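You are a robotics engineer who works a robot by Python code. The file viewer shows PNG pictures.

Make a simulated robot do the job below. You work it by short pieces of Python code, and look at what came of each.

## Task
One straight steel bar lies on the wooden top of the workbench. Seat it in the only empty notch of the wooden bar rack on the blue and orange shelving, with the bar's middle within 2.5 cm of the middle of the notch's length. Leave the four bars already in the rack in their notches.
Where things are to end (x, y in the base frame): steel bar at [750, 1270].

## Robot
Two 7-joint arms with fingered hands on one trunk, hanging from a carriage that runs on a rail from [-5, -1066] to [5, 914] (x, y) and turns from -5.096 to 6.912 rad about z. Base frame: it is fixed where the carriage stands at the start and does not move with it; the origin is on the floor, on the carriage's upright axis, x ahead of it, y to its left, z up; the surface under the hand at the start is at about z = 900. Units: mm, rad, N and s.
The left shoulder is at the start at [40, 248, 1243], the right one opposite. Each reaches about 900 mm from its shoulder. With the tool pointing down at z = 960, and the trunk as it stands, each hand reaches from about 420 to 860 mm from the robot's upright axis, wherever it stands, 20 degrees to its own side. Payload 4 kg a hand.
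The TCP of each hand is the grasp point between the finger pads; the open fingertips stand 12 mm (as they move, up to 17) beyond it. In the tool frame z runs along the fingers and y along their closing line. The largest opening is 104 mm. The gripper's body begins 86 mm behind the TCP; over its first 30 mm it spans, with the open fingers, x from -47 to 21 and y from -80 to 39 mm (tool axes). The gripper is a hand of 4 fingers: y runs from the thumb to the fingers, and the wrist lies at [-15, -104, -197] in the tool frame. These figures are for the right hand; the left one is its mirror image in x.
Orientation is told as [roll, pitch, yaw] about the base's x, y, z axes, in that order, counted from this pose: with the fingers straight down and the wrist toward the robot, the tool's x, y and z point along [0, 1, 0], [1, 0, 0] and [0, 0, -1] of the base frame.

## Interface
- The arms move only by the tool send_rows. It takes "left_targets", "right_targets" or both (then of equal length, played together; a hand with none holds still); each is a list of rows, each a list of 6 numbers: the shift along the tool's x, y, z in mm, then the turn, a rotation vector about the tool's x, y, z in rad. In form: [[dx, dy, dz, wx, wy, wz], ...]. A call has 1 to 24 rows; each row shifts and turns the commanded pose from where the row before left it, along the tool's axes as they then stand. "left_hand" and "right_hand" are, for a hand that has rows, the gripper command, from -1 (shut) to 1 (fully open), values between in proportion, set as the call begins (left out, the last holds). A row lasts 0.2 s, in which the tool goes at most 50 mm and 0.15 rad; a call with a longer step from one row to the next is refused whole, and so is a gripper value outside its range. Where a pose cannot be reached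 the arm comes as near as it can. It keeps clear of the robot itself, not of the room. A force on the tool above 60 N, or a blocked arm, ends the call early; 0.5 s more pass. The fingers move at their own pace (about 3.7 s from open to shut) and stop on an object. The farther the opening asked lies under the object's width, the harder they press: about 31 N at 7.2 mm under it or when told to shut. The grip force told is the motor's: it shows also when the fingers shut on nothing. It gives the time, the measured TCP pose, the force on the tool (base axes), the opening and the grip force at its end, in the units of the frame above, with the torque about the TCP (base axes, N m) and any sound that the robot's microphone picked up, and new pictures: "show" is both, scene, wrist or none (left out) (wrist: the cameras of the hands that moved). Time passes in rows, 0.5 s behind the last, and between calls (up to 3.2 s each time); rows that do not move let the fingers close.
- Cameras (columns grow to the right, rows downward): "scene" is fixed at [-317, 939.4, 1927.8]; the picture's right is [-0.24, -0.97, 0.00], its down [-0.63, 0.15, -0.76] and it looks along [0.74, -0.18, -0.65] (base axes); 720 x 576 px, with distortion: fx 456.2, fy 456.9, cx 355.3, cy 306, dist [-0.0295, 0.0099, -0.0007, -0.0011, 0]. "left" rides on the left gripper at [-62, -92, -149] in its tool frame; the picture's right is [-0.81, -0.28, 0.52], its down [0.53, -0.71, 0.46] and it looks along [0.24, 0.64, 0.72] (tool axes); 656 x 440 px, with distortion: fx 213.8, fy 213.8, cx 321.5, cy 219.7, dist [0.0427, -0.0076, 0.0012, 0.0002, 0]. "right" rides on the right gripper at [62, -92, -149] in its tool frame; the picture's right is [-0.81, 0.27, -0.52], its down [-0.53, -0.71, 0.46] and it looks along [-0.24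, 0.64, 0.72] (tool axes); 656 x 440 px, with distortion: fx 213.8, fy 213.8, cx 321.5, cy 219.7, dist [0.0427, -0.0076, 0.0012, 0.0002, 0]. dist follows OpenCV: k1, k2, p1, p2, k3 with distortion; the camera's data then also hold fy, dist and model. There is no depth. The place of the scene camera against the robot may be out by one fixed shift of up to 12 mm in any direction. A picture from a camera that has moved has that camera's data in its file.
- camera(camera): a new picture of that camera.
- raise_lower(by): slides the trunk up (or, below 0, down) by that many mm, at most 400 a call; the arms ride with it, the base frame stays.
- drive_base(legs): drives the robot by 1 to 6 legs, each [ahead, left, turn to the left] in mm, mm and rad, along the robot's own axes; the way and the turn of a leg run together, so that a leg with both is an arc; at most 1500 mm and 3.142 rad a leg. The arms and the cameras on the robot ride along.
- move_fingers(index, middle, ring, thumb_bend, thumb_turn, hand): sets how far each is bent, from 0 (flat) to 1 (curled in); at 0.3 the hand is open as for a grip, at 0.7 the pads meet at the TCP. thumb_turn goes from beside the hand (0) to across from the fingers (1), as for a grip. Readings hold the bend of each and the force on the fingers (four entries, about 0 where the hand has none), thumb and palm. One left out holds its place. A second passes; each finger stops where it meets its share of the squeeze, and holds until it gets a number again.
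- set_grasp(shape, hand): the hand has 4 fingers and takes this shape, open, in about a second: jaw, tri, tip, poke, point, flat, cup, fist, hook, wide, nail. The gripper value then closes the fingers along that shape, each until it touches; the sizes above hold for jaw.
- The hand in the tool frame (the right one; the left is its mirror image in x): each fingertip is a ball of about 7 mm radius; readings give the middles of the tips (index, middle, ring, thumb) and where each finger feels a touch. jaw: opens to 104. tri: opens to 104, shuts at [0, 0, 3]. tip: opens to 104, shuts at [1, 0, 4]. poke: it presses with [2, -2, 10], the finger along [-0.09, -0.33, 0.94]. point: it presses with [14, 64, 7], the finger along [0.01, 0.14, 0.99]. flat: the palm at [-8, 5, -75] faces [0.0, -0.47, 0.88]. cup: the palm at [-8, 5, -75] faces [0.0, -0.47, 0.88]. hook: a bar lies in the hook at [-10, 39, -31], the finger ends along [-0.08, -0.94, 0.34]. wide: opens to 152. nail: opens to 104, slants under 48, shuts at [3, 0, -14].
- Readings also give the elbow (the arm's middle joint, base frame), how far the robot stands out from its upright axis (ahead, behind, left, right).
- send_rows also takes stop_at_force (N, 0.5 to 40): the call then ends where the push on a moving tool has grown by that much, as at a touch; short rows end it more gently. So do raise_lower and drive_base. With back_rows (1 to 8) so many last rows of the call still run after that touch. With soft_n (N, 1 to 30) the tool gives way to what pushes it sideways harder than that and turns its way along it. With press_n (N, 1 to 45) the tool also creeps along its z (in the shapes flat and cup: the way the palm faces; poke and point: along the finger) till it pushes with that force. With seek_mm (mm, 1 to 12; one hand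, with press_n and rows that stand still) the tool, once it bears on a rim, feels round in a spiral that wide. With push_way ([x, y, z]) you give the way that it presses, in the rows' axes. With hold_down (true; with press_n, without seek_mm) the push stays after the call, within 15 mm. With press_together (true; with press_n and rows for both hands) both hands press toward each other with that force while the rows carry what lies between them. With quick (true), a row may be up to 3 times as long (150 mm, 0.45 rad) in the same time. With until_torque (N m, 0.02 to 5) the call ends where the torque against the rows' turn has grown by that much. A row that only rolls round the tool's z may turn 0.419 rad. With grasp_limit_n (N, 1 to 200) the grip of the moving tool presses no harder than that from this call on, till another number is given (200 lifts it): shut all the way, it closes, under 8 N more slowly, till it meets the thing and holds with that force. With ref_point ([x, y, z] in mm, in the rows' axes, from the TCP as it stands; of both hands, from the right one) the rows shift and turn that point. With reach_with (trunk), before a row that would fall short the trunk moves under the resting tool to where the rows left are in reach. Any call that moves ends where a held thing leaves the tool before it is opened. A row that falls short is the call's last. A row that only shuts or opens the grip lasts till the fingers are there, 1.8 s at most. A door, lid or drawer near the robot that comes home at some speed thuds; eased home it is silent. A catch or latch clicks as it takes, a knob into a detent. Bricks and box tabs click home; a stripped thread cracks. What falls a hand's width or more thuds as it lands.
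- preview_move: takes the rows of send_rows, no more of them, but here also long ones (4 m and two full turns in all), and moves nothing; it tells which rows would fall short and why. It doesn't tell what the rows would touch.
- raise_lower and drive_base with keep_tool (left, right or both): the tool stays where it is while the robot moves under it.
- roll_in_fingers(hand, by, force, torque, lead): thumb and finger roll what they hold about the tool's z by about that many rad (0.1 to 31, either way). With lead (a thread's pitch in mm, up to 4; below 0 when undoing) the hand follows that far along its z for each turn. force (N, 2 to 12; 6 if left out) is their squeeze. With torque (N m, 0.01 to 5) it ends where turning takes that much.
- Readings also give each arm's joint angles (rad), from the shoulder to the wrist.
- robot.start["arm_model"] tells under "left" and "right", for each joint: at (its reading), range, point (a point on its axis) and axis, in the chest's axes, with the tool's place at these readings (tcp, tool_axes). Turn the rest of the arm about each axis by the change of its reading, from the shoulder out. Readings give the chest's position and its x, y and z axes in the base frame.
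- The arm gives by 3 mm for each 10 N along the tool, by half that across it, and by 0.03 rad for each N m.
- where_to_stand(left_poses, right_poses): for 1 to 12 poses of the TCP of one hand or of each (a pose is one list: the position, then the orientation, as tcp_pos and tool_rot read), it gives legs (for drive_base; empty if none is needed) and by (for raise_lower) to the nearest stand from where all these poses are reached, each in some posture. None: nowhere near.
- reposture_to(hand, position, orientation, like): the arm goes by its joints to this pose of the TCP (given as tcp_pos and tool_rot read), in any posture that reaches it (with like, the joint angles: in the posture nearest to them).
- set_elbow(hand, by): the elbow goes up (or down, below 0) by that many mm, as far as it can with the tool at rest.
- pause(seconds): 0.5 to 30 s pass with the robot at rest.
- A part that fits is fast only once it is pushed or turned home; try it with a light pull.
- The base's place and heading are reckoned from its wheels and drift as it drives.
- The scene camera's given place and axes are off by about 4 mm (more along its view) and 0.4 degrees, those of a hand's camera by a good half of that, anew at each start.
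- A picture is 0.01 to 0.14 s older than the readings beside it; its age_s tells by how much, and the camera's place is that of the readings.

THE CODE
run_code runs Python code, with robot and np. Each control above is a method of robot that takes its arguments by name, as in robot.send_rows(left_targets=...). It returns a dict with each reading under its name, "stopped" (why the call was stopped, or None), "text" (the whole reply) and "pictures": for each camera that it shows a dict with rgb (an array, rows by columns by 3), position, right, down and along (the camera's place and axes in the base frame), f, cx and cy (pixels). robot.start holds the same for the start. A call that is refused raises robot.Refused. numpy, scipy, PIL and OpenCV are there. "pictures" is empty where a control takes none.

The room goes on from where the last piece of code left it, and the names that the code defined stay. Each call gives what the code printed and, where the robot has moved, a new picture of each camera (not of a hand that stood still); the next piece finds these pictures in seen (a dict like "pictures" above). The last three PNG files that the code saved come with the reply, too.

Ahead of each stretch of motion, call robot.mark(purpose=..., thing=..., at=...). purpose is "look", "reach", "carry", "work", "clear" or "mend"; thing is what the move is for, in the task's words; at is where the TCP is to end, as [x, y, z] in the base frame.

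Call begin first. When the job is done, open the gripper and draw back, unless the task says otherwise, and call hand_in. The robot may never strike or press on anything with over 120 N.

Request:
begin()

```text
The code runs in /workdir/runs/start0.
time_s: 0.0
left_tcp_pos: [454.7, 444.8, 1120.6]
left_tool_rot: [0.0, 0.0, 0.0]
left_ft_force: [0.1, 0.1, 0.7]
left_ft_torque: [0.0, 0.0, 0.03]
left_grip_width: 103.7
left_grip_force: 0.0
left_shape: jaw
left_bend: [0.3, 0.3, 0.3, 0.3, 0.97]
left_finger forces: [0.0, 0.1, 0.0, 0.0, 0.1, 0.0]
left_fingertips: [[-6.4, 58.9, 3.5], [10.4, 59.4, 4.0], [27.7, 60.0, 0.5], [-0.2, -59.7, 2.1]]
left_joint angles: [0.079, 1.094, 0.426, 2.126, 1.133, -1.621, 0.312]
left_elbow: [80.2, 540.9, 1104.7]
right_tcp_pos: [644.7, -68.2, 1186.6]
right_tool_rot: [0.0, -0.002, 0.0]
right_ft_force: [-0.4, -0.1, -0.3]
right_ft_torque: [0.01, -0.01, -0.03]
right_grip_width: 103.5
right_grip_force: 0.0
right_shape: jaw
right_bend: [0.3, 0.3, 0.3, 0.3, 0.97]
right_finger forces: [0.0, 0.0, 0.0, 0.0, 0.1, 0.0]
right_fingertips: [[5.9, 57.7, 2.8], [-10.8, 59.3, 4.1], [-28.0, 59.7, -0.1], [-0.3, -58.7, 1.9]]
right_joint angles: [1.656, 0.436, -1.311, 1.464, -2.072, 1.522, -2.166]
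right_elbow: [343.2, -359.4, 1276.1]
trunk travel left (down, up): [-365.0, 398.0]
robot x, y, heading: [-3.8, 1.8, -0.003]
stands out: [720.0, 94.0, 619.0, 435.0]
chest position: [0.3, -1.1, 1242.0]
chest axes: [[1.0, 0.0, 0.0], [0.0, 1.0, 0.0], [0.0, 0.0, 1.0]]
at 0 s; pictures: scene, right, left
```

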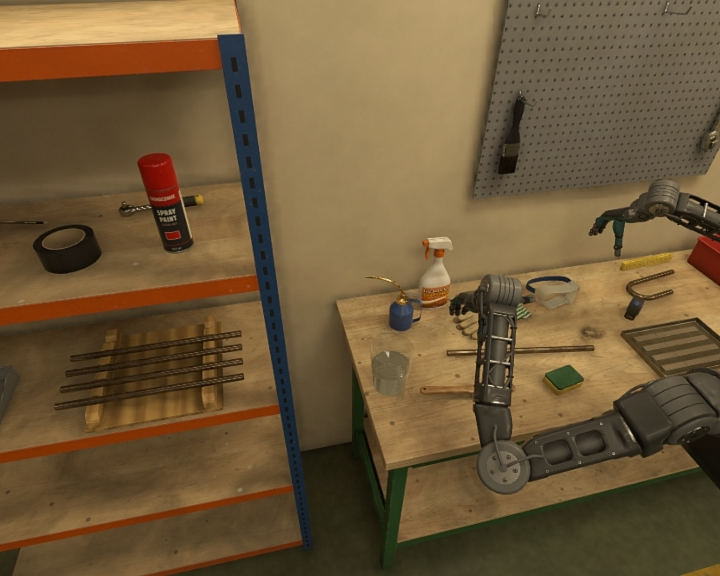

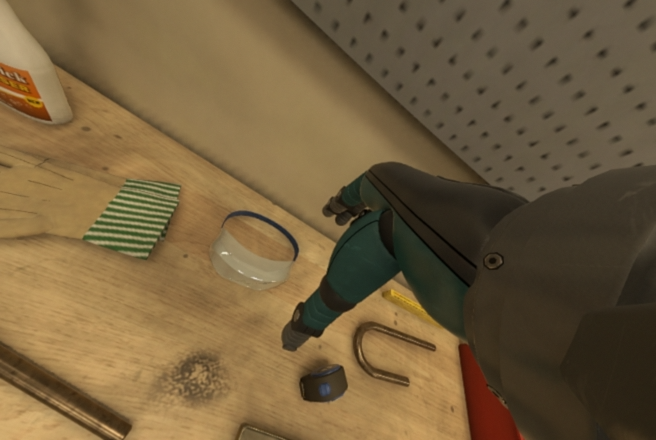

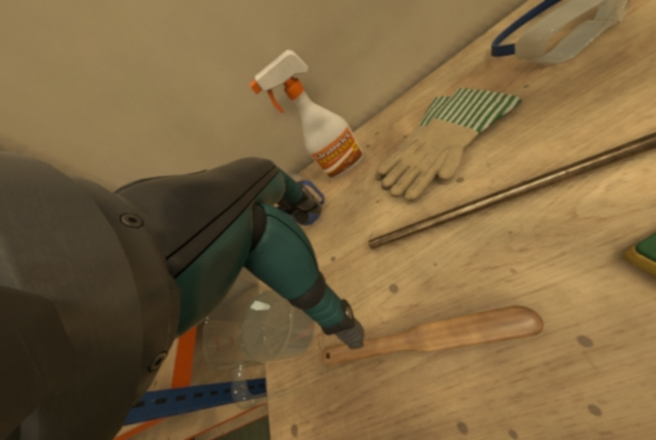

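```python
import cv2, json
from PIL import Image
S=robot.start
print(S.keys())
for k,p in S['pictures'].items():
    print(k,{a:b for a,b in p.items() if a!='rgb'})
print(S['arm_model'])
def crop(rgb,box,s,name):
    im=Image.fromarray(np.asarray(rgb).astype(np.uint8)).crop(box)
    im=im.resize((im.width*s,im.height*s),Image.BICUBIC); im.save(name)
crop(S['pictures']['scene']['rgb'],(30,290,290,460),5,'rack.png')
crop(S['pictures']['scene']['rgb'],(400,280,660,420),5,'bar.png')
```

```text
dict_keys(['stopped', 'text', 'time_s', 'left_tcp_pos', 'left_tool_rot', 'left_ft_force', 'left_ft_torque', 'left_grip_width', 'left_grip_force', 'left_shape', 'left_bend', 'left_finger forces', 'left_fingertips', 'left_joint angles', 'left_elbow', 'right_tcp_pos', 'right_tool_rot', 'right_ft_force', 'right_ft_torque', 'right_grip_width', 'right_grip_force', 'right_shape', 'right_bend', 'right_finger forces', 'right_fingertips', 'right_joint angles', 'right_elbow', 'trunk travel left (down, up)', 'robot x, y, heading', 'stands out', 'chest position', 'chest axes', 'pictures', 'arm_model'])
scene {'position': array([-317. ,  939.4, 1927.8]), 'right': array([-0.2362, -0.9717,  0.    ]), 'down': array([-0.6279,  0.1527, -0.7632]), 'along': array([ 0.7416, -0.1803, -0.6462]), 'f': 456.2, 'cx': 355.3, 'cy': 306.0, 'fy': 456.9, 'dist': array([-0.0295,  0.0099, -0.0007, -0.0011,  0.    ]), 'model': 'radial', 'age_s': 0.054}
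right {'position': array([ 552.1,   -6.8, 1333.8]), 'right': array([ 0.2743, -0.8094,  0.5192]), 'down': array([-0.7131, -0.5334, -0.4549]), 'along': array([ 0.6452, -0.2455, -0.7235]), 'f': 213.8, 'cx': 321.5, 'cy': 219.7, 'fy': 213.8, 'dist': array([ 0.0427, -0.0076,  0.0012,  0.0002,  0.    ]), 'model': 'radial', 'age_s': 0.036}
left {'position': array([ 363.2,  385.6, 1269.2]), 'right': array([-0.2744, -0.8101, -0.5181]), 'down': array([-0.7135,  0.5328, -0.4551]), 'along': array([ 0.6447,  0.2448, -0.7242]), 'f': 213.8, 'cx': 321.5, 'cy': 219.7, 'fy': 213.8, 'dist': array([ 0.0427, -0.0076,  0.0012,  0.0002,  0.    ]), 'model': 'radial', 'age_s': 0.022}
{'left': {'at': [0.07767, 1.09485, 0.42569, 2.12599, 1.13324, -1.62071, 0.31294], 'range': [[-1.15192, 2.96706], [-0.40143, 2.56563], [-2.56563, 2.56563], [0.03491, 2.51327], [-2.86234, 2.86234], [-2.00713, 2.00713], [-3.00197, 3.00197]], 'point': [[40.0, 176.5, 0.0], [40.0, 248.3, 0.0], [43.5, 334.8, -44.4], [78.6, 542.5, -134.8], [175.7, 534.2, -70.8], [349.9, 460.6, 75.4], [383.0, 460.6, 31.5]], 'axis': [[0.0, -1.0, 0.0], [0.997, 0.0, 0.0777], [-0.0356, -0.8889, 0.4568], [0.4745, -0.4173, -0.7751], [-0.7287, 0.3077, -0.6118], [-0.2462, -0.9514, -0.1852], [-0.6018, 0.0003, 0.7986]], 'slides': [False, False, False, False, False, False, False], 'tcp': [454.4, 445.6, -121.8], 'tool_axes': [[0.0004, 1.0, 0.0], [1.0, -0.0004, 0.0], [0.0, 0.0, -1.0]]}, 'right': {'at': [1.65702, 0.43581, -1.31057, 1.46485, -2.07101, 1.52158, -2.16648], 'range': [[-1.15192, 2.96706], [-0.40143, 2.56563], [-2.56563, 2.56563], [0.03491, 2.51327], [-2.86234, 2.86234], [-2.00713, 2.00713], [-3.00197, 3.00197]], 'point': [[40.0, -176.5, 0.0], [40.0, -248.3, 0.0], [127.9, -289.4, 7.6], [344.9, -358.3, 34.3], [425.0, -281.1, 69.3], [539.1, -83.6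, 140.6], [572.2, -83.6, 96.7]], 'axis': [[0.0, -1.0, 0.0], [0.0861, 0.0, -0.9963], [0.9032, -0.4221, 0.0781], [-0.1915, -0.2333, 0.9534], [0.4776, 0.8264, 0.2982], [-0.6606, 0.5615, -0.4982], [0.602, -0.0002, -0.7985]], 'slides': [False, False, False, False, False, False, False], 'tcp': [643.6, -68.6, -56.6], 'tool_axes': [[0.0006, 1.0, 0.0002], [1.0, -0.0006, 0.0003], [0.0003, 0.0002, -1.0]]}}
at 0 s; pictures: rack.png, bar.png
```

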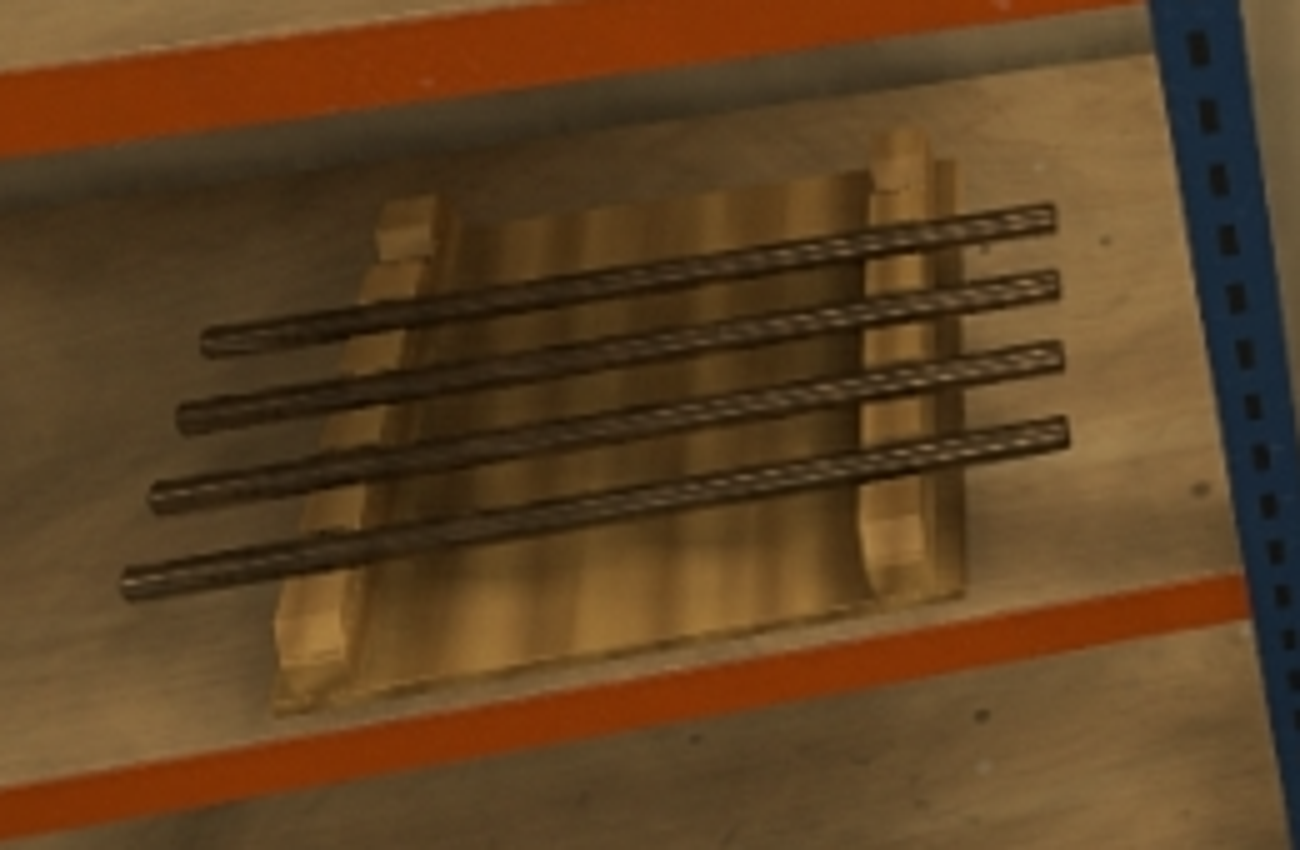

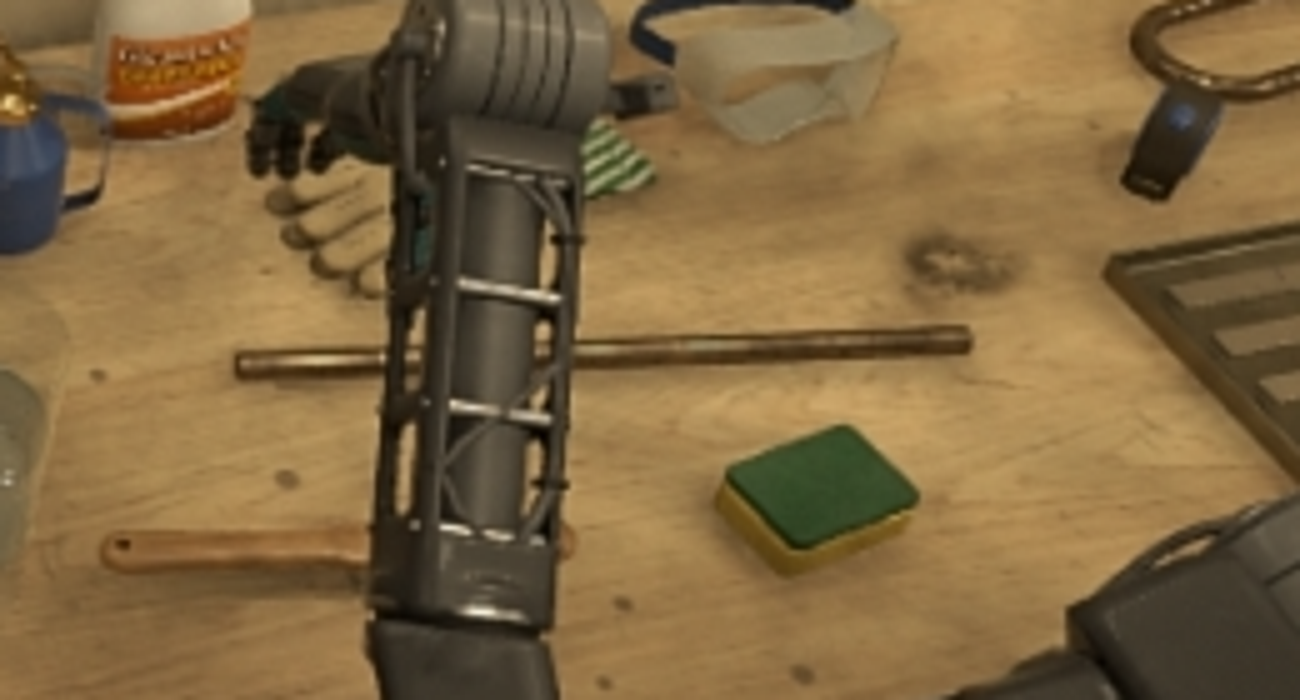

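```python
def ray(p,uv):
    K=np.array([[p['f'],0,p['cx']],[0,p.get('fy',p['f']),p['cy']],[0,0,1.]])
    n=cv2.undistortPoints(np.array([[uv]],float),K,np.array(p['dist'],float))[0,0]
    d=n[0]*np.array(p['right'])+n[1]*np.array(p['down'])+np.array(p['along'])
    return np.array(p['position'],float),d/np.linalg.norm(d)
def onplane(p,uv,v,ax=2):
    o,d=ray(p,uv); return o+d*(v-o[ax])/d[ax]
def proj(p,X):
    X=np.atleast_2d(np.array(X,float))-p['position']
    C=np.stack([X@p['right'],X@p['down'],X@p['along']],1)
    K=np.array([[p['f'],0,p['cx']],[0,p.get('fy',p['f']),p['cy']],[0,0,1.]])
    return cv2.projectPoints(C,np.zeros(3),np.zeros(3),K,np.array(p['dist'],float))[0][:,0]
def tri(*obs):
    A=np.zeros((3,3));b=np.zeros(3);R=[]
    for p,uv in obs:
        o,d=ray(p,uv);M=np.eye(3)-np.outer(d,d);A+=M;b+=M@o;R.append((o,M))
    X=np.linalg.solve(A,b);return X,[float(np.linalg.norm(M@(X-o))) for o,M in R]
np.set_printoptions(precision=1,suppress=True)
P0=S['pictures'];sc=P0['scene']
crop(P0['left']['rgb'],(340,120,656,280),4,'l.png')
crop(P0['right']['rgb'],(0,320,260,440),4,'r.png')
print(tri((sc,(447,353)),(P0['left'],(370,243.5))))
print(tri((sc,(594,347.6)),(P0['right'],(124,433))))
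print(tri((sc,(424.3,388.7)),(P0['left'],(328,354))))
print(tri((sc,(457,375.5)),(P0['left'],(394,289))))
for z in (900,907):
  print(onplane(sc,(447,353),z),onplane(sc,(594,347.6),z))
for z in (900,950,1000,1050,1100):
    print(z)
    for a,b in [((203,343),(1056,216)),((178,418),(1059,283)),((150,498),(1063,355)),((122,585),(1068,431))]:
        A=onplane(sc,(30+a[0]/5-.5,290+a[1]/5-.5),z);B=onplane(sc,(30+b[0]/5-.5,290+b[1]/5-.5),z)
        print(A,B,np.linalg.norm(A-B).round(),(A+B)/2)
```

```text
(array([565.4, 434.1, 911.2]), [0.06695489816947507, 0.06695489816939132])
(array([478.1, -20.3, 912.1]), [4.428943927349813, 4.428943927349813])
(array([426.5, 562.3, 941.6]), [0.3878994372815128, 0.3878994372815412])
(array([477.4, 436.6, 904.4]), [1.285830584989624, 1.2858305849900087])
[575.2 428.5 900. ] [484.9 -35.5 900. ]
[569.1 432.  907. ] [479.5 -28.8 907. ]
900
[ 828.1 1569.3  900. ] [ 819.9 1048.   900. ] 521.0 [ 824.  1308.7  900. ]
[ 765.3 1570.1  900. ] [ 757.1 1049.3  900. ] 521.0 [ 761.2 1309.7  900. ]
[ 702.9 1571.7  900. ] [ 693.8 1050.1  900. ] 522.0 [ 698.3 1310.9  900. ]
[ 639.2 1571.9  900. ] [ 631.1 1050.5  900. ] 522.0 [ 635.2 1311.2  900. ]
950
[ 772.4 1538.7  950. ] [ 764.6 1042.7  950. ] 496.0 [ 768.5 1290.7  950. ]
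[ 712.7 1539.4  950. ] [ 704.9 1043.9  950. ] 496.0 [ 708.8 1291.7  950. ]
[ 653.2 1540.9  950. ] [ 644.6 1044.7  950. ] 496.0 [ 648.9 1292.8  950. ]
[ 592.7 1541.2  950. ] [ 585.  1045.1  950. ] 496.0 [ 588.9 1293.1  950. ]
1000
[ 716.7 1508.  1000. ] [ 709.3 1037.5 1000. ] 471.0 [ 713.  1272.7 1000. ]
[ 660.  1508.7 1000. ] [ 652.6 1038.6 1000. ] 470.0 [ 656.3 1273.7 1000. ]
[ 603.6 1510.1 1000. ] [ 595.4 1039.3 1000. ] 471.0 [ 599.5 1274.7 1000. ]
[ 546.2 1510.4 1000. ] [ 538.9 1039.7 1000. ] 471.0 [ 542.5 1275.  1000. ]
1050
[ 661.  1477.4 1050. ] [ 654.  1032.2 1050. ] 445.0 [ 657.5 1254.8 1050. ]
[ 607.4 1478.  1050. ] [ 600.4 1033.2 1050. ] 445.0 [ 603.9 1255.6 1050. ]
[ 554.  1479.4 1050. ] [ 546.3 1033.9 1050. ] 446.0 [ 550.1 1256.7 1050. ]
[ 499.7 1479.6 1050. ] [ 492.7 1034.3 1050. ] 445.0 [ 496.2 1256.9 1050. ]
1100
[ 605.3 1446.7 1100. ] [ 598.7 1026.9 1100. ] 420.0 [ 602.  1236.8 1100. ]
[ 554.7 1447.4 1100. ] [ 548.1 1027.9 1100. ] 420.0 [ 551.4 1237.6 1100. ]
[ 504.4 1448.6 1100. ] [ 497.1 1028.6 1100. ] 420.0 [ 500.7 1238.6 1100. ]
[ 453.2 1448.8 1100. ] [ 446.6 1028.9 1100. ] 420.0 [ 449.9 1238.9 1100. ]
at 0 s; pictures: l.png, r.png
```

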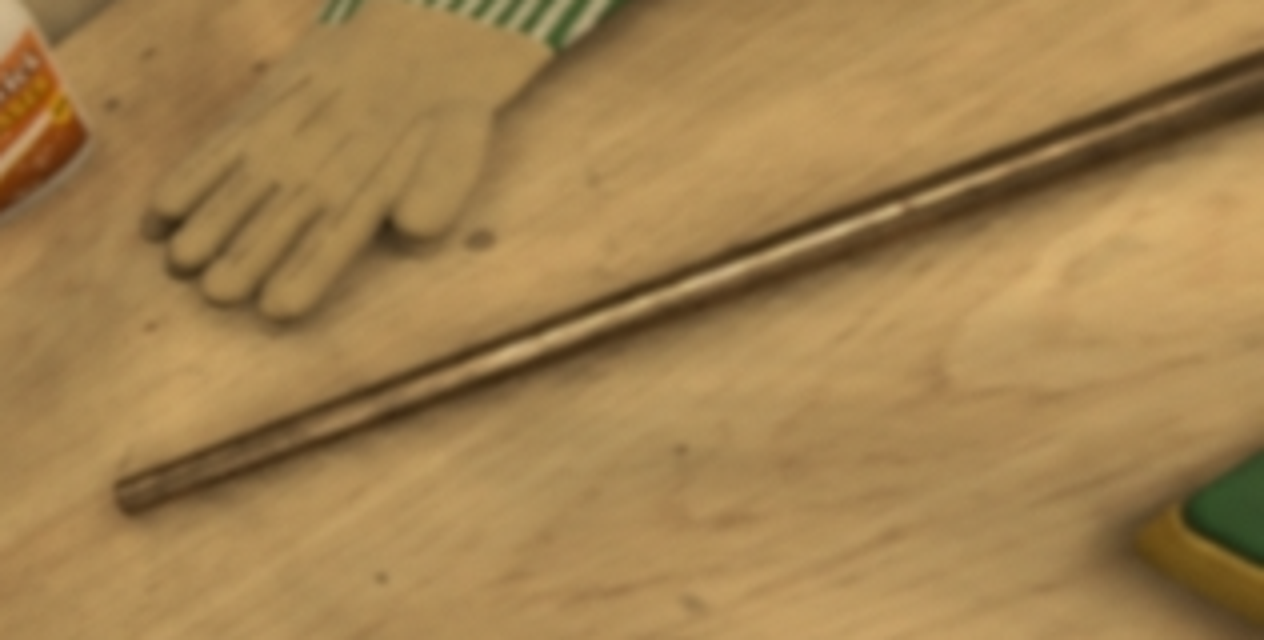

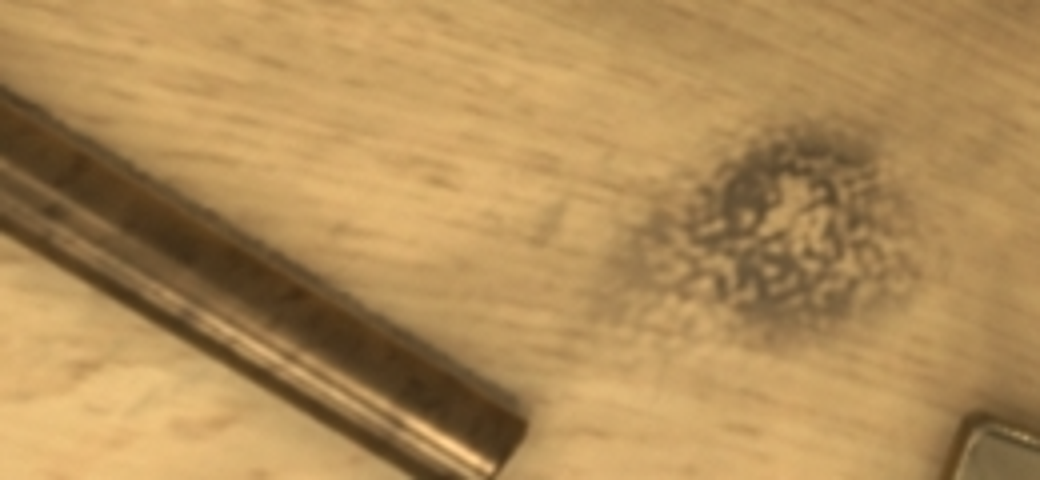

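```python
r=robot.camera(camera='scene')
imgs=[r['pictures']['scene']['rgb'].astype(float)]
for i in range(5): imgs.append(robot.camera(camera='scene')['pictures']['scene']['rgb'].astype(float))
print(r['text'])
avg=np.mean(imgs,0)
g=(255*(avg/255)**0.7).astype(np.uint8)
crop(g,(0,0,360,576),3,'shelf.png')
crop(g,(180,300,260,420),10,'r1.png')
crop(g,(60,315,140,440),10,'r2.png')
print(onplane(sc,(309,549),0),onplane(sc,(389,567),0), onplane(sc,(387,465),900),onplane(sc,(336,300),900))
```

```text
taken
[466.  940.8   0. ] [324.3 646.6   0. ] [252.2 720.  900. ] [910.6 711.3 900. ]
at 0 s; pictures: shelf.png, r1.png, r2.png
```

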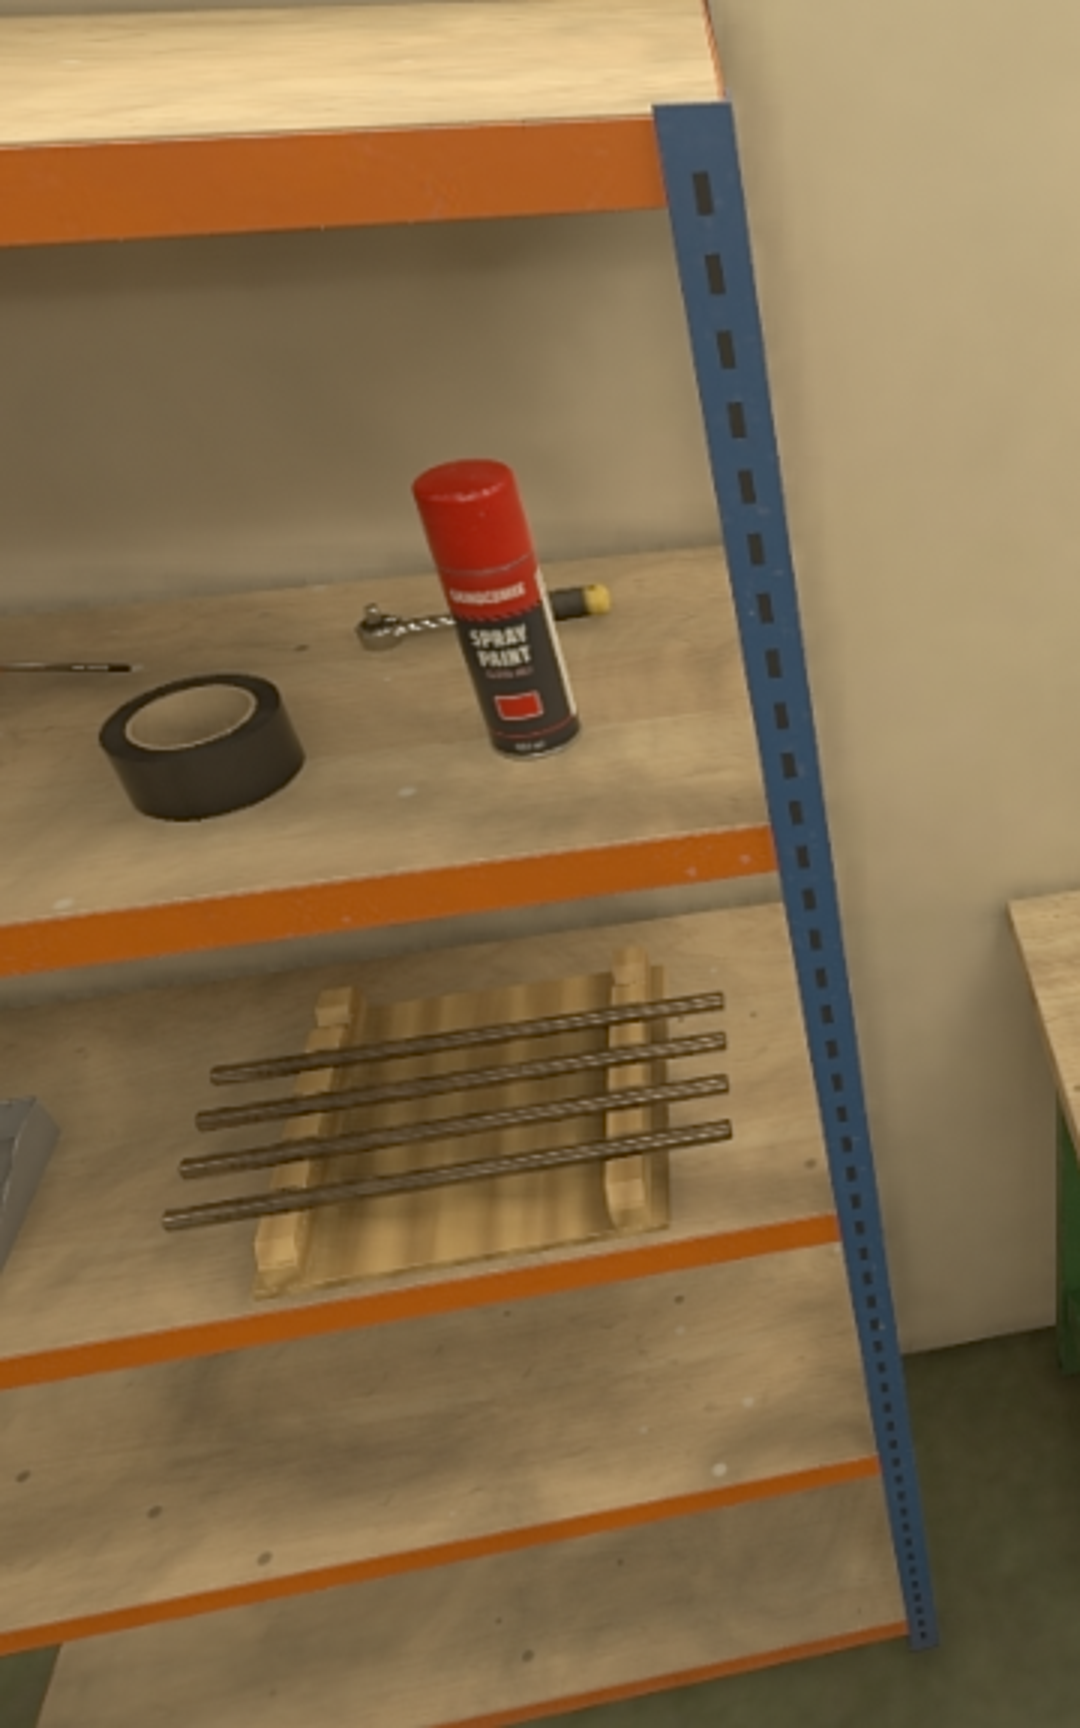

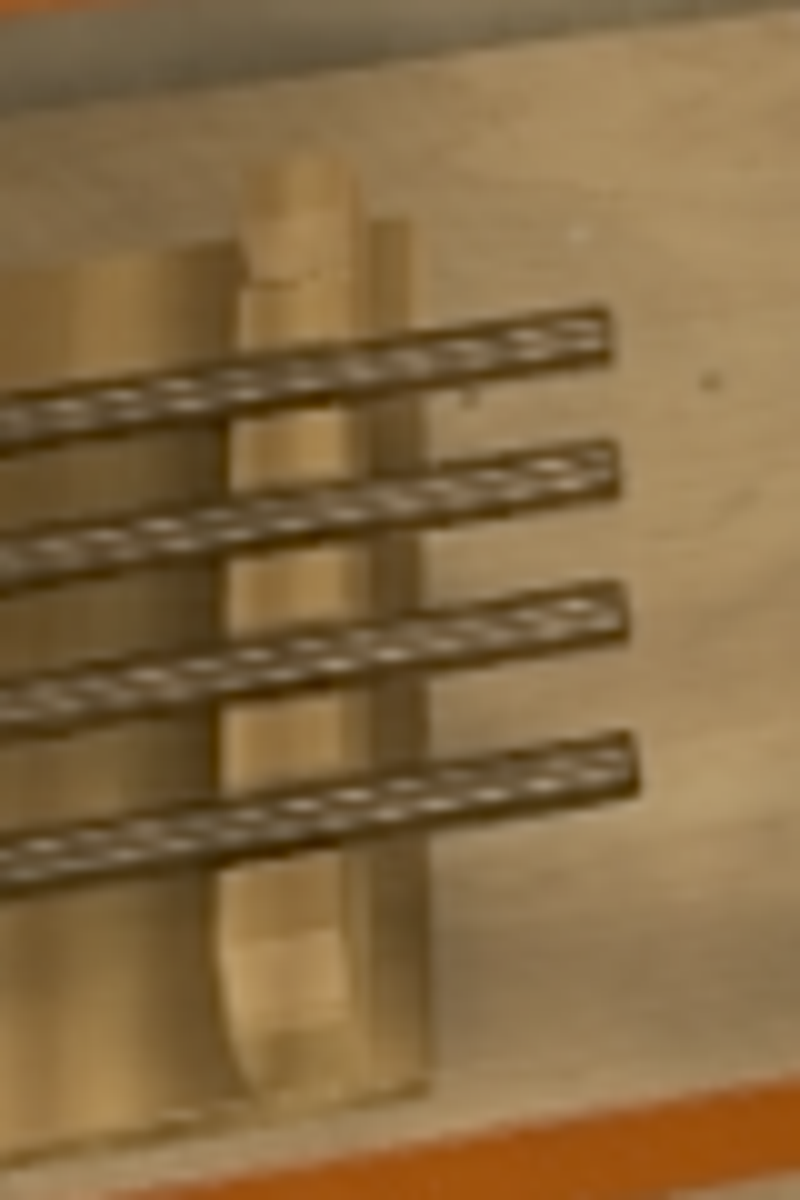

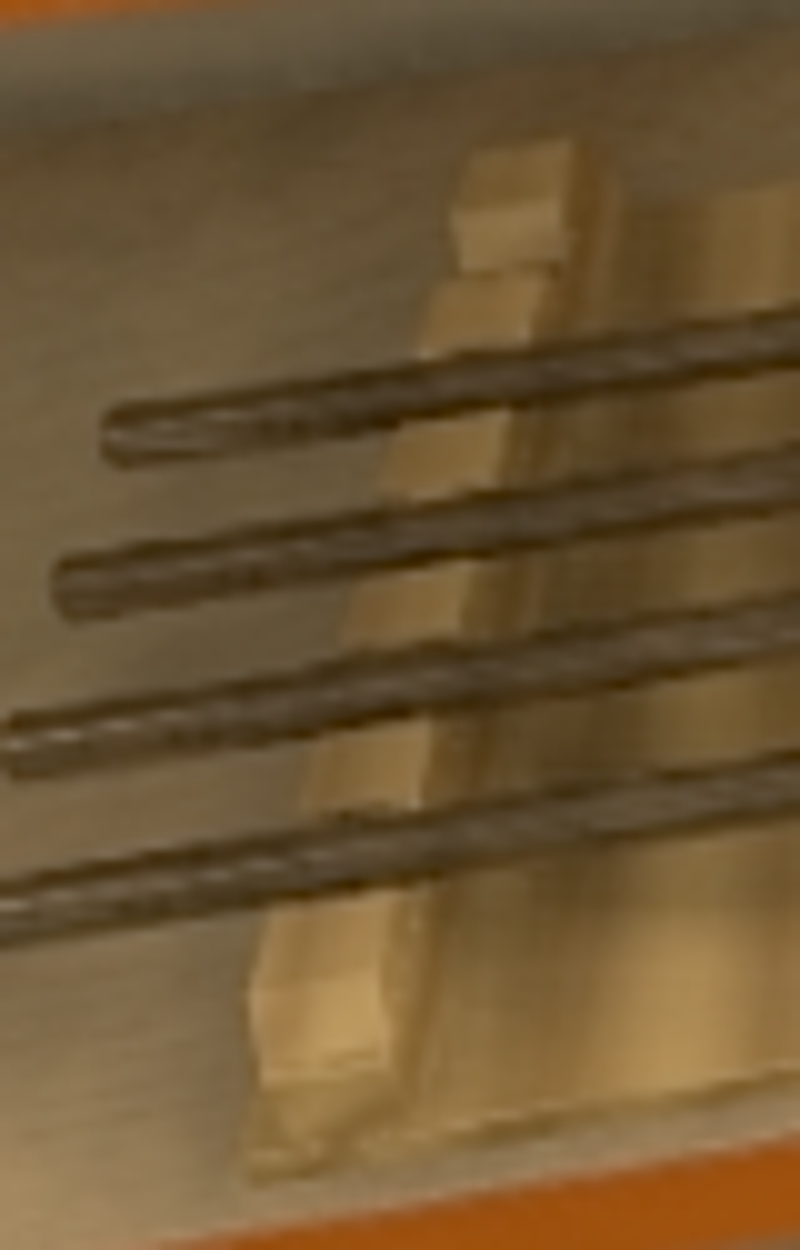

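```python
def s3(u,v): return (u/3-.5+0,v/3-.5)
for X in (460,470,480):
  print('x',X)
  for n,uv in dict(top=(652,118),topb=(665,207),up=(770,826),upb=(776,870),upL=(0,927),upbL=(0,976),rk=(835,1215),rkb=(839,1241),rkL=(0,1361),low=(877,1457),low2=(906,1622),posttopR=(731,103),posttopL=(653,105)).items():
    print(n,onplane(sc,s3(*uv),X,0))
for z in (930,950):
  print(z,'back',onplane(sc,s3(780,903),z),onplane(sc,s3(0,997),z),'base',[onplane(sc,s3(*uv),z+5) for uv in [(253,1295),(668,1226),(664,966),(362,1005)]])
for z in (1010,1020,1030):
  print(z,[onplane(sc,(180+u/10-.5,300+v/10-.5),z) for u,v in [(300,155),(290,285),(285,930),(285,1030)]])
  print(z,[onplane(sc,(60+u/10-.5,315+v/10-.5),z) for u,v in [(520,145),(510,205),(495,275),(315,985),(320,1075)]])
```

```text
x 460
top [ 460.   957.1 1799.3]
topb [ 460.   958.  1759.9]
up [ 460.   958.5 1375.5]
upb [ 460.   959.6 1337.7]
upL [ 460.  1433.4 1380.7]
upbL [ 460.  1450.7 1343.1]
rk [460.  961.  952.3]
rkb [460.  961.6 915. ]
rkL [ 460.  1625.6  964.4]
low [460.  962.4 531.5]
low2 [460.  963.5 111.1]
posttopR [ 460.   918.7 1804. ]
posttopL [ 460.   955.6 1804.8]
x 470
top [ 470.   957.3 1797.7]
topb [ 470.   958.3 1757.7]
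up [ 470.   958.8 1368.4]
upb [ 470.   959.9 1330.1]
upL [ 470.  1439.7 1373.7]
upbL [ 470.  1457.2 1335.6]
rk [470.  961.3 939.8]
rkb [470.  961.8 901.9]
rkL [ 470.  1634.4  952. ]
low [470.  962.7 513.5]
low2 [470.  963.9  87.7]
posttopR [ 470.   918.4 1802.5]
posttopL [ 470.   955.8 1803.2]
x 480
top [ 480.   957.5 1796. ]
topb [ 480.   958.5 1755.5]
up [ 480.   959.  1361.3]
upb [ 480.   960.1 1322.5]
upL [ 480.  1446.1 1366.7]
upbL [ 480.  1463.8 1328.1]
rk [480.  961.6 927.2]
rkb [480.  962.1 888.9]
rkL [ 480.  1643.3  939.6]
low [480.  963.  495.5]
low2 [480.  964.2  64.4]
posttopR [ 480.   918.1 1800.9]
posttopL [ 480.   956.  1801.6]
930 back [934.1 973.9 930. ] [ 972.2 1800.4  930. ] base [array([ 504.3, 1455.3,  935. ]), array([ 496.4, 1107.5,  935. ]), array([ 849.7, 1104.5,  935. ]), array([ 862.1, 1415.6,  935. ])]
950 back [909.1 973.2 950. ] [ 946.3 1783.1  950. ] base [array([ 487.8, 1444.9,  955. ]), array([ 480. , 1104.1,  955. ]), array([ 826.2, 1101.2,  955. ]), array([ 838.3, 1406. ,  955. ])]
1010 [array([ 799.9, 1125.2, 1010. ]), array([ 741., 1128., 1010.]), array([ 493.5, 1129. , 1010. ]), array([ 460.9, 1128.9, 1010. ])]
1010 [array([ 803.9, 1408.2, 1010. ]), array([ 777.4, 1407. , 1010. ]), array([ 747.6, 1406.5, 1010. ]), array([ 494.5, 1409.6, 1010. ]), array([ 465.9, 1403.4, 1010. ])]
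1020 [array([ 787.7, 1123.2, 1020. ]), array([ 729.4, 1126. , 1020. ]), array([ 484.6, 1126.9, 1020. ]), array([ 452.4, 1126.9, 1020. ])]
1020 [array([ 791.7, 1403.1, 1020. ]), array([ 765.5, 1401.9, 1020. ]), array([ 736. , 1401.4, 1020. ]), array([ 485.6, 1404.5, 1020. ]), array([ 457.4, 1398.3, 1020. ])]
1030 [array([ 775.6, 1121.1, 1030. ]), array([ 717.9, 1123.9, 1030. ]), array([ 475.8, 1124.8, 1030. ]), array([ 444. , 1124.8, 1030. ])]
1030 [array([ 779.5, 1398. , 1030. ]), array([ 753.5, 1396.8, 1030. ]), array([ 724.4, 1396.3, 1030. ]), array([ 476.8, 1399.4, 1030. ]), array([ 448.8, 1393.3, 1030. ])]
at 0 s; pictures: none, as the robot has not moved
```

```python
from scipy.spatial.transform import Rotation as Rot, Slerp
R0=np.array([[0,1,0],[1,0,0],[0,0,-1.]]).T
def Rm(rpy): return Rot.from_euler('xyz',rpy).as_matrix()@R0
def rows_from(p,R,poses):
    out=[];p=np.array(p,float)
    for q,Q in poses:
        q=np.array(q,float)
        out.append(list(R.T@(q-p))+list(Rot.from_matrix(R.T@Q).as_rotvec()));p,R=q,Q
    return [[float(x) for x in r] for r in out]
def bez(ctrl,t):
    c=np.array(ctrl,float)
    while len(c)>1: c=c[:-1]*(1-t)+c[1:]*t
    return c[0]
def ease(t): return 0.5-0.5*np.cos(np.pi*t)
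def path(ctrl,n):
    out=[]
    for i in range(1,n+1):
        v=bez(ctrl,0.7*ease(i/n)+0.3*i/n); out.append((v[:3],Rm(v[3:])))
    return out
def cur(r): return list(r['left_tcp_pos'])+list(r['left_tool_rot'])
def show(r):
    for k in ['stopped','time_s','left_tcp_pos','left_tool_rot','left_ft_force','left_ft_torque','left_grip_width','left_grip_force','left_finger forces','left_fingertips','left_joint angles','left_elbow','right_tcp_pos','chest position','robot x, y, heading']: print(k,r.get(k))
L=P0['left'];Rr=P0['right']
def l4(u,v): return (340+u/4-.5,120+v/4-.5)
def r4(u,v): return (u/4-.5,320+v/4-.5)
for z in (905,908,911):
    print(z,onplane(L,l4(122,498),z),onplane(L,l4(700,283),z),onplane(L,l4(1260,82),z),onplane(Rr,r4(500,463),z),onplane(Rr,r4(0,158),z))
for a,b in [((700,259),(700,309)),((1260,48),(1260,116))]:
    o,d1=ray(L,l4(*a));o,d2=ray(L,l4(*b));ax=np.array([88,455,0.]);ax/=np.linalg.norm(ax)
    n1=np.cross(d1,ax);n2=np.cross(d2,ax);n1/=np.linalg.norm(n1);n2/=np.linalg.norm(n2)
    v=np.array([522,205,908])-o;v-=ax*(v@ax);print('dia',np.arccos(n1@n2)*np.linalg.norm(v))
print('sponge',onplane(sc,(563,377),930),onplane(sc,(568,365),930))
print('beaker bottom',onplane(sc,(391,384),900),'top',[onplane(sc,(391,345),z) for z in (1000,1050)])
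print('oil',onplane(sc,(401,324),900),[onplane(sc,(367,278),z) for z in (1050,1100)])
print('spray',onplane(sc,(434,301),900),tri((sc,(450,239)),(L,(290,52))))
print('glove',onplane(L,(410,198),905))
goal=[522,205,965,0,0,-0.191]
c=cur(S)
rows=rows_from(c[:3],Rm(c[3:]),path([c,[515,230,1100,0,0,-0.17],goal],12))
print(robot.preview_move(left_targets=rows)['text'])
print(robot.where_to_stand(left_poses=[[755,1270,1015,0,-0.35,0],[755,1270,1070,0,-0.35,0],[380,1270,1100,0,-0.2,0]])['text'])
```

```text
905 [567.9 435.3 905. ] [526.2 210.4 905. ] [499.   73.2 905. ] [478.5 -19.2 905. ] [507.4 135.8 905. ]
908 [566.2 434.9 908. ] [524.9 211.8 908. ] [497.9  75.7 908. ] [479.  -19.1 908. ] [507.7 134.8 908. ]
911 [564.5 434.5 911. ] [523.6 213.2 911. ] [496.7  78.3 911. ] [479.5 -19.  911. ] [508.  133.8 911. ]
dia 16.916461603981332
dia 18.883902262217614
sponge [379.7 154.5 930. ] [417.3 113.5 930. ]
beaker bottom [497.8 634.5 900. ] top [array([ 556.1,  622. , 1000. ]), array([ 509.1,  639.1, 1050. ])]
oil [736.4 526.5 900. ] [array([ 816.5,  625.2, 1050. ]), array([ 751.9,  643.1, 1100. ])]
spray [823.3 375.7 900. ] (array([ 797.3,  366.4, 1166.4]), [3.536740899970374, 3.5367408999704817])
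glove [610.  327.6 905. ]
every row is in reach
left fingertips at the last pose, as now bent (base frame): [[577.0, 189.0, 962.0], [582.0, 205.0, 961.0], [586.0, 222.0, 965.0], [464.0, 217.0, 963.0]]
legs: [[4.1, 820.0, 0.0], [0.0, 0.0, -0.262]]
by: 0.0
at 0 s; pictures: scene
```

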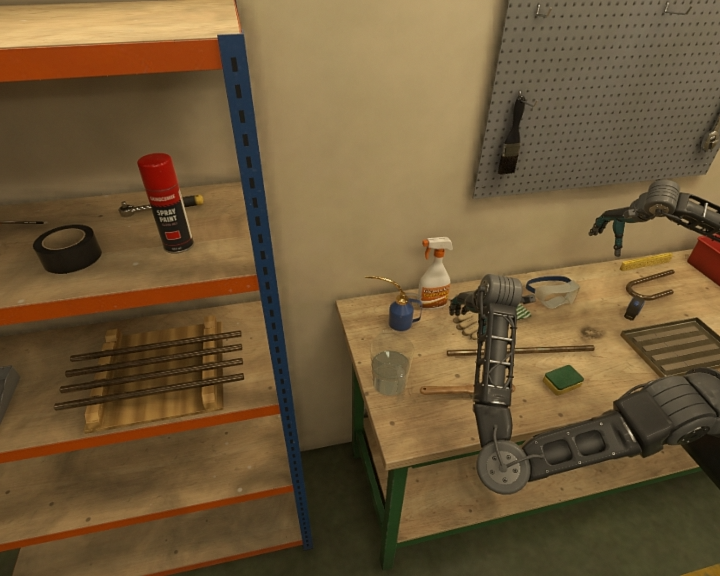

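```python
robot.mark(purpose='reach',thing='steel bar',at=[523,206,913])
goal=[523,206,955,0,0,-0.190]
rows=rows_from(c[:3],Rm(c[3:]),path([c,[520,215,1090,0,0,-0.185],goal],12))
r=robot.send_rows(left_targets=rows,left_hand=-0.25,show='both');show(r);H1=r
crop(r['pictures']['left']['rgb'],(200,100,656,440),3,'l.png')
crop(r['pictures']['scene']['rgb'],(420,260,620,400),6,'bar.png')
```

```text
stopped None
time_s 2.9
left_tcp_pos [522.7, 205.9, 956.1]
left_tool_rot [0.002, 0.003, -0.192]
left_ft_force [-0.1, 0.2, -0.3]
left_ft_torque [0.04, 0.01, -0.02]
left_grip_width 39.0
left_grip_force 0.0
left_finger forces [0.0, 0.0, 0.0, 0.0, 0.1, 0.0]
left_fingertips [[-5.9, 25.9, 3.4], [11.1, 27.2, 3.2], [26.5, 27.1, 0.2], [-0.4, -27.4, 2.8]]
left_joint angles [0.496, 0.794, -0.574, 2.087, 0.63, -1.403, 0.592]
left_elbow [175.3, 469.2, 1044.7]
right_tcp_pos [644.7, -68.2, 1186.6]
chest position [0.4, -1.1, 1242.0]
robot x, y, heading [-3.8, 1.8, -0.003]
at 3 s; pictures: scene, left, l.png, bar.png
```

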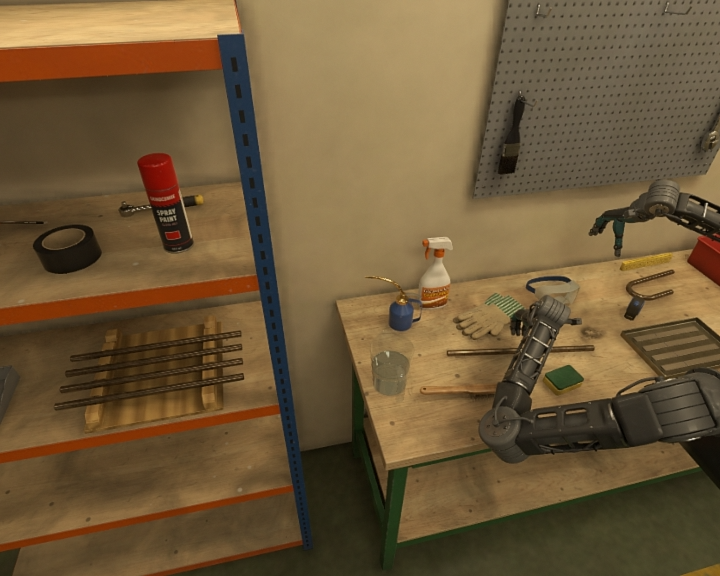

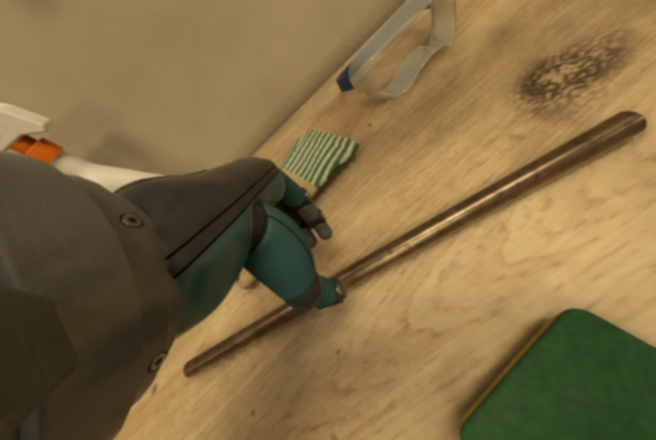

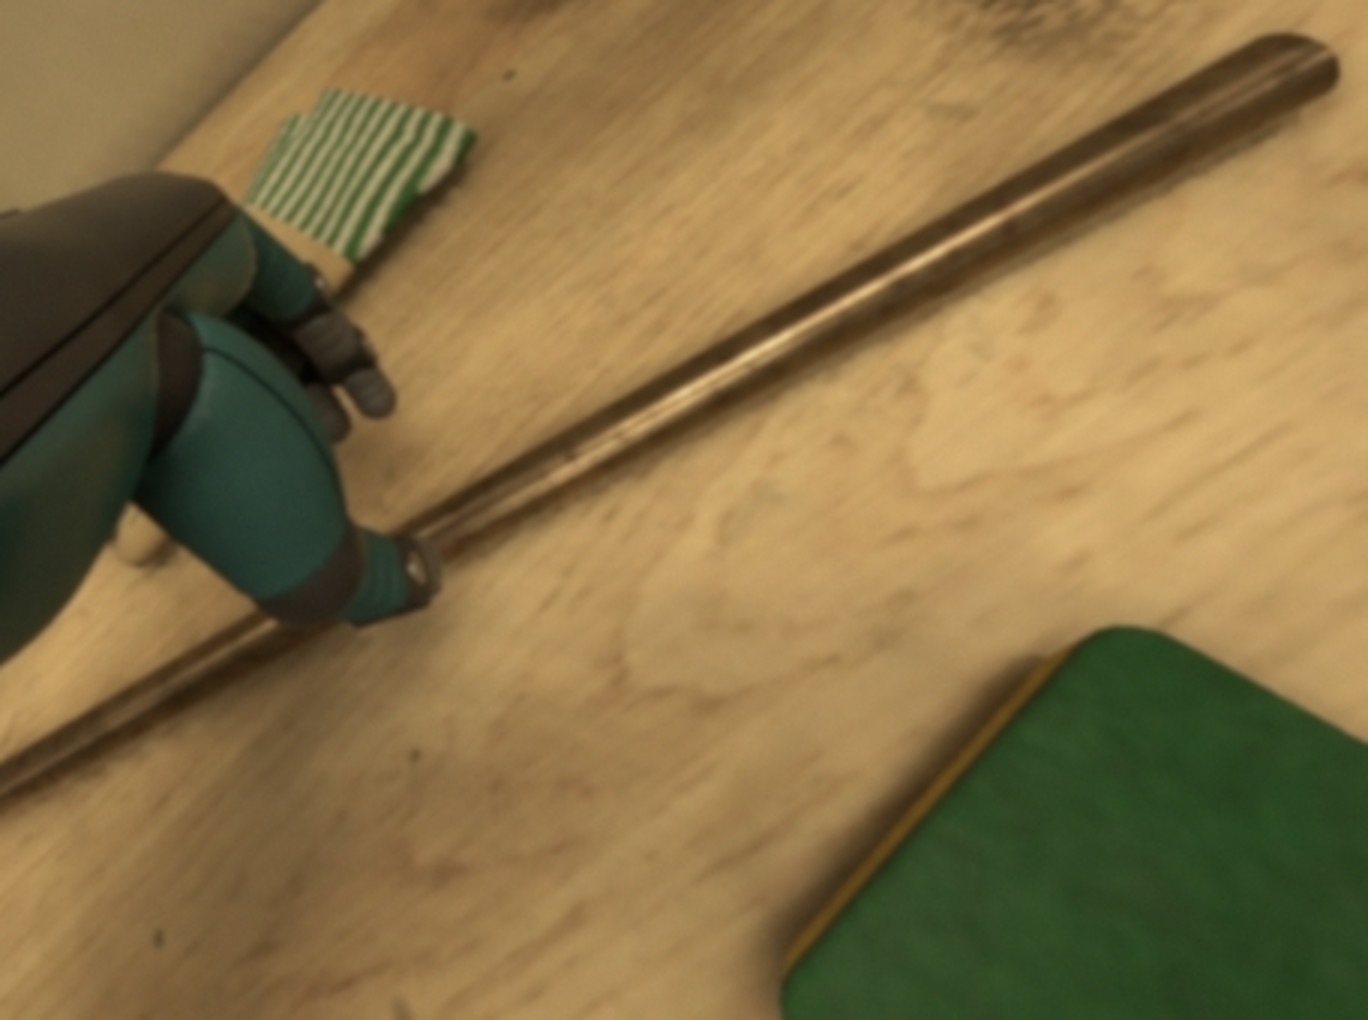

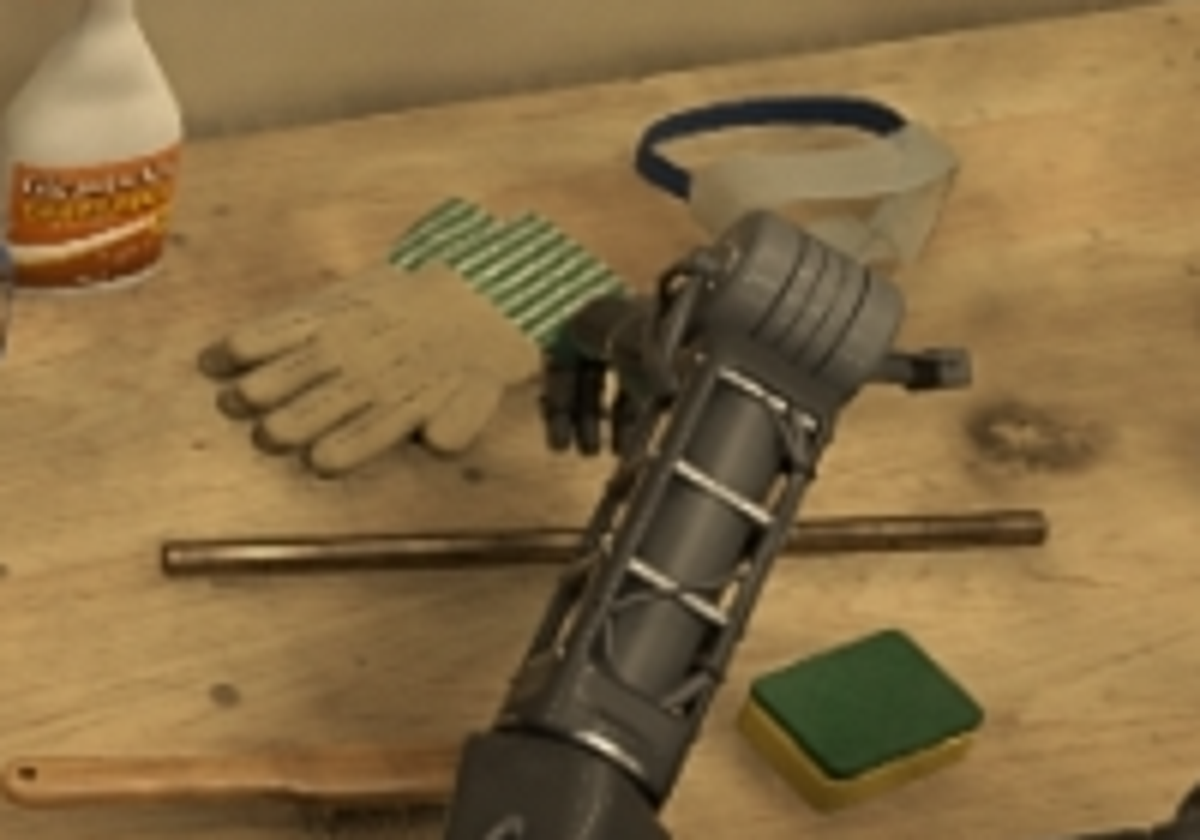

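```python
L1=H1['pictures']['left']
def l3(u,v): return (200+u/3-.5,100+v/3-.5)
for z in (905,908,911):
    A=onplane(L1,(187,370),z);B=onplane(L1,l3(1285,68),z);print(z,A,B,(A+B)/2,np.linalg.norm(A-B),onplane(L1,l3(500,507),z))
print(tri((L1,(187,370)),(L,l4(122,498))))
print(tri((L1,l3(1285,68)),(Rr,r4(500,463))))
def drawbar(p,bars,box,s,name,rad=8,pts=(),gam=0.75):
    im=np.array(Image.fromarray((255*(np.asarray(p['rgb'])/255.)**gam).astype(np.uint8)).crop(box).resize(((box[2]-box[0])*s,(box[3]-box[1])*s),Image.BICUBIC))
    def T(X): return ((proj(p,X)+.5-np.array(box[:2]))*s)
    for A,B in bars:
        A=np.array(A,float);B=np.array(B,float);ax=(B-A)/np.linalg.norm(B-A)
        n=np.cross(ax,A-p['position']);n/=np.linalg.norm(n);m=np.cross(ax,n)
        th=np.linspace(0,2*np.pi,30)[:,None];t=np.linspace(0,1,40)[:,None]
        for C in [A+rad*(np.cos(th)*n+np.sin(th)*m),B+rad*(np.cos(th)*n+np.sin(th)*m),A+(B-A)*t+rad*n,A+(B-A)*t-rad*n]:
            d=(C-p['position']);C=C[(d@p['along'])/np.linalg.norm(d,axis=1)>0.42]
            if len(C)>1: cv2.polylines(im,[np.round(T(C)).astype(np.int32)],False,(0,255,255),1)
    for X in pts: cv2.circle(im,tuple(int(v) for v in np.round(T(X)[0])),3,(255,0,0),-1)
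    Image.fromarray(im).save(name)
drawbar(L1,[([566.2,434.9,908],[479,-19.1,908])],(150,80,656,400),3,'l.png')
```

```text
905 [568.9 448.7 905. ] [480.2 -26.7 905. ] [524.6 211.  905. ] 483.60911861613107 [518.4 188.9 905. ]
908 [566.7 444.5 908. ] [479.3 -23.8 908. ] [523.  210.3 908. ] 476.37307195354543 [517.  188.5 908. ]
911 [564.5 440.2 911. ] [478.5 -20.9 911. ] [521.5 209.7 911. ] 469.1370252909599 [515.5 188.2 911. ]
(array([561.6, 433.9, 915.6]), [0.3279894356924435, 0.3279894356924131])
(array([478.9, -19.4, 912.1]), [0.890850476671599, 0.8908504766716379])
at 3 s; pictures: l.png
```

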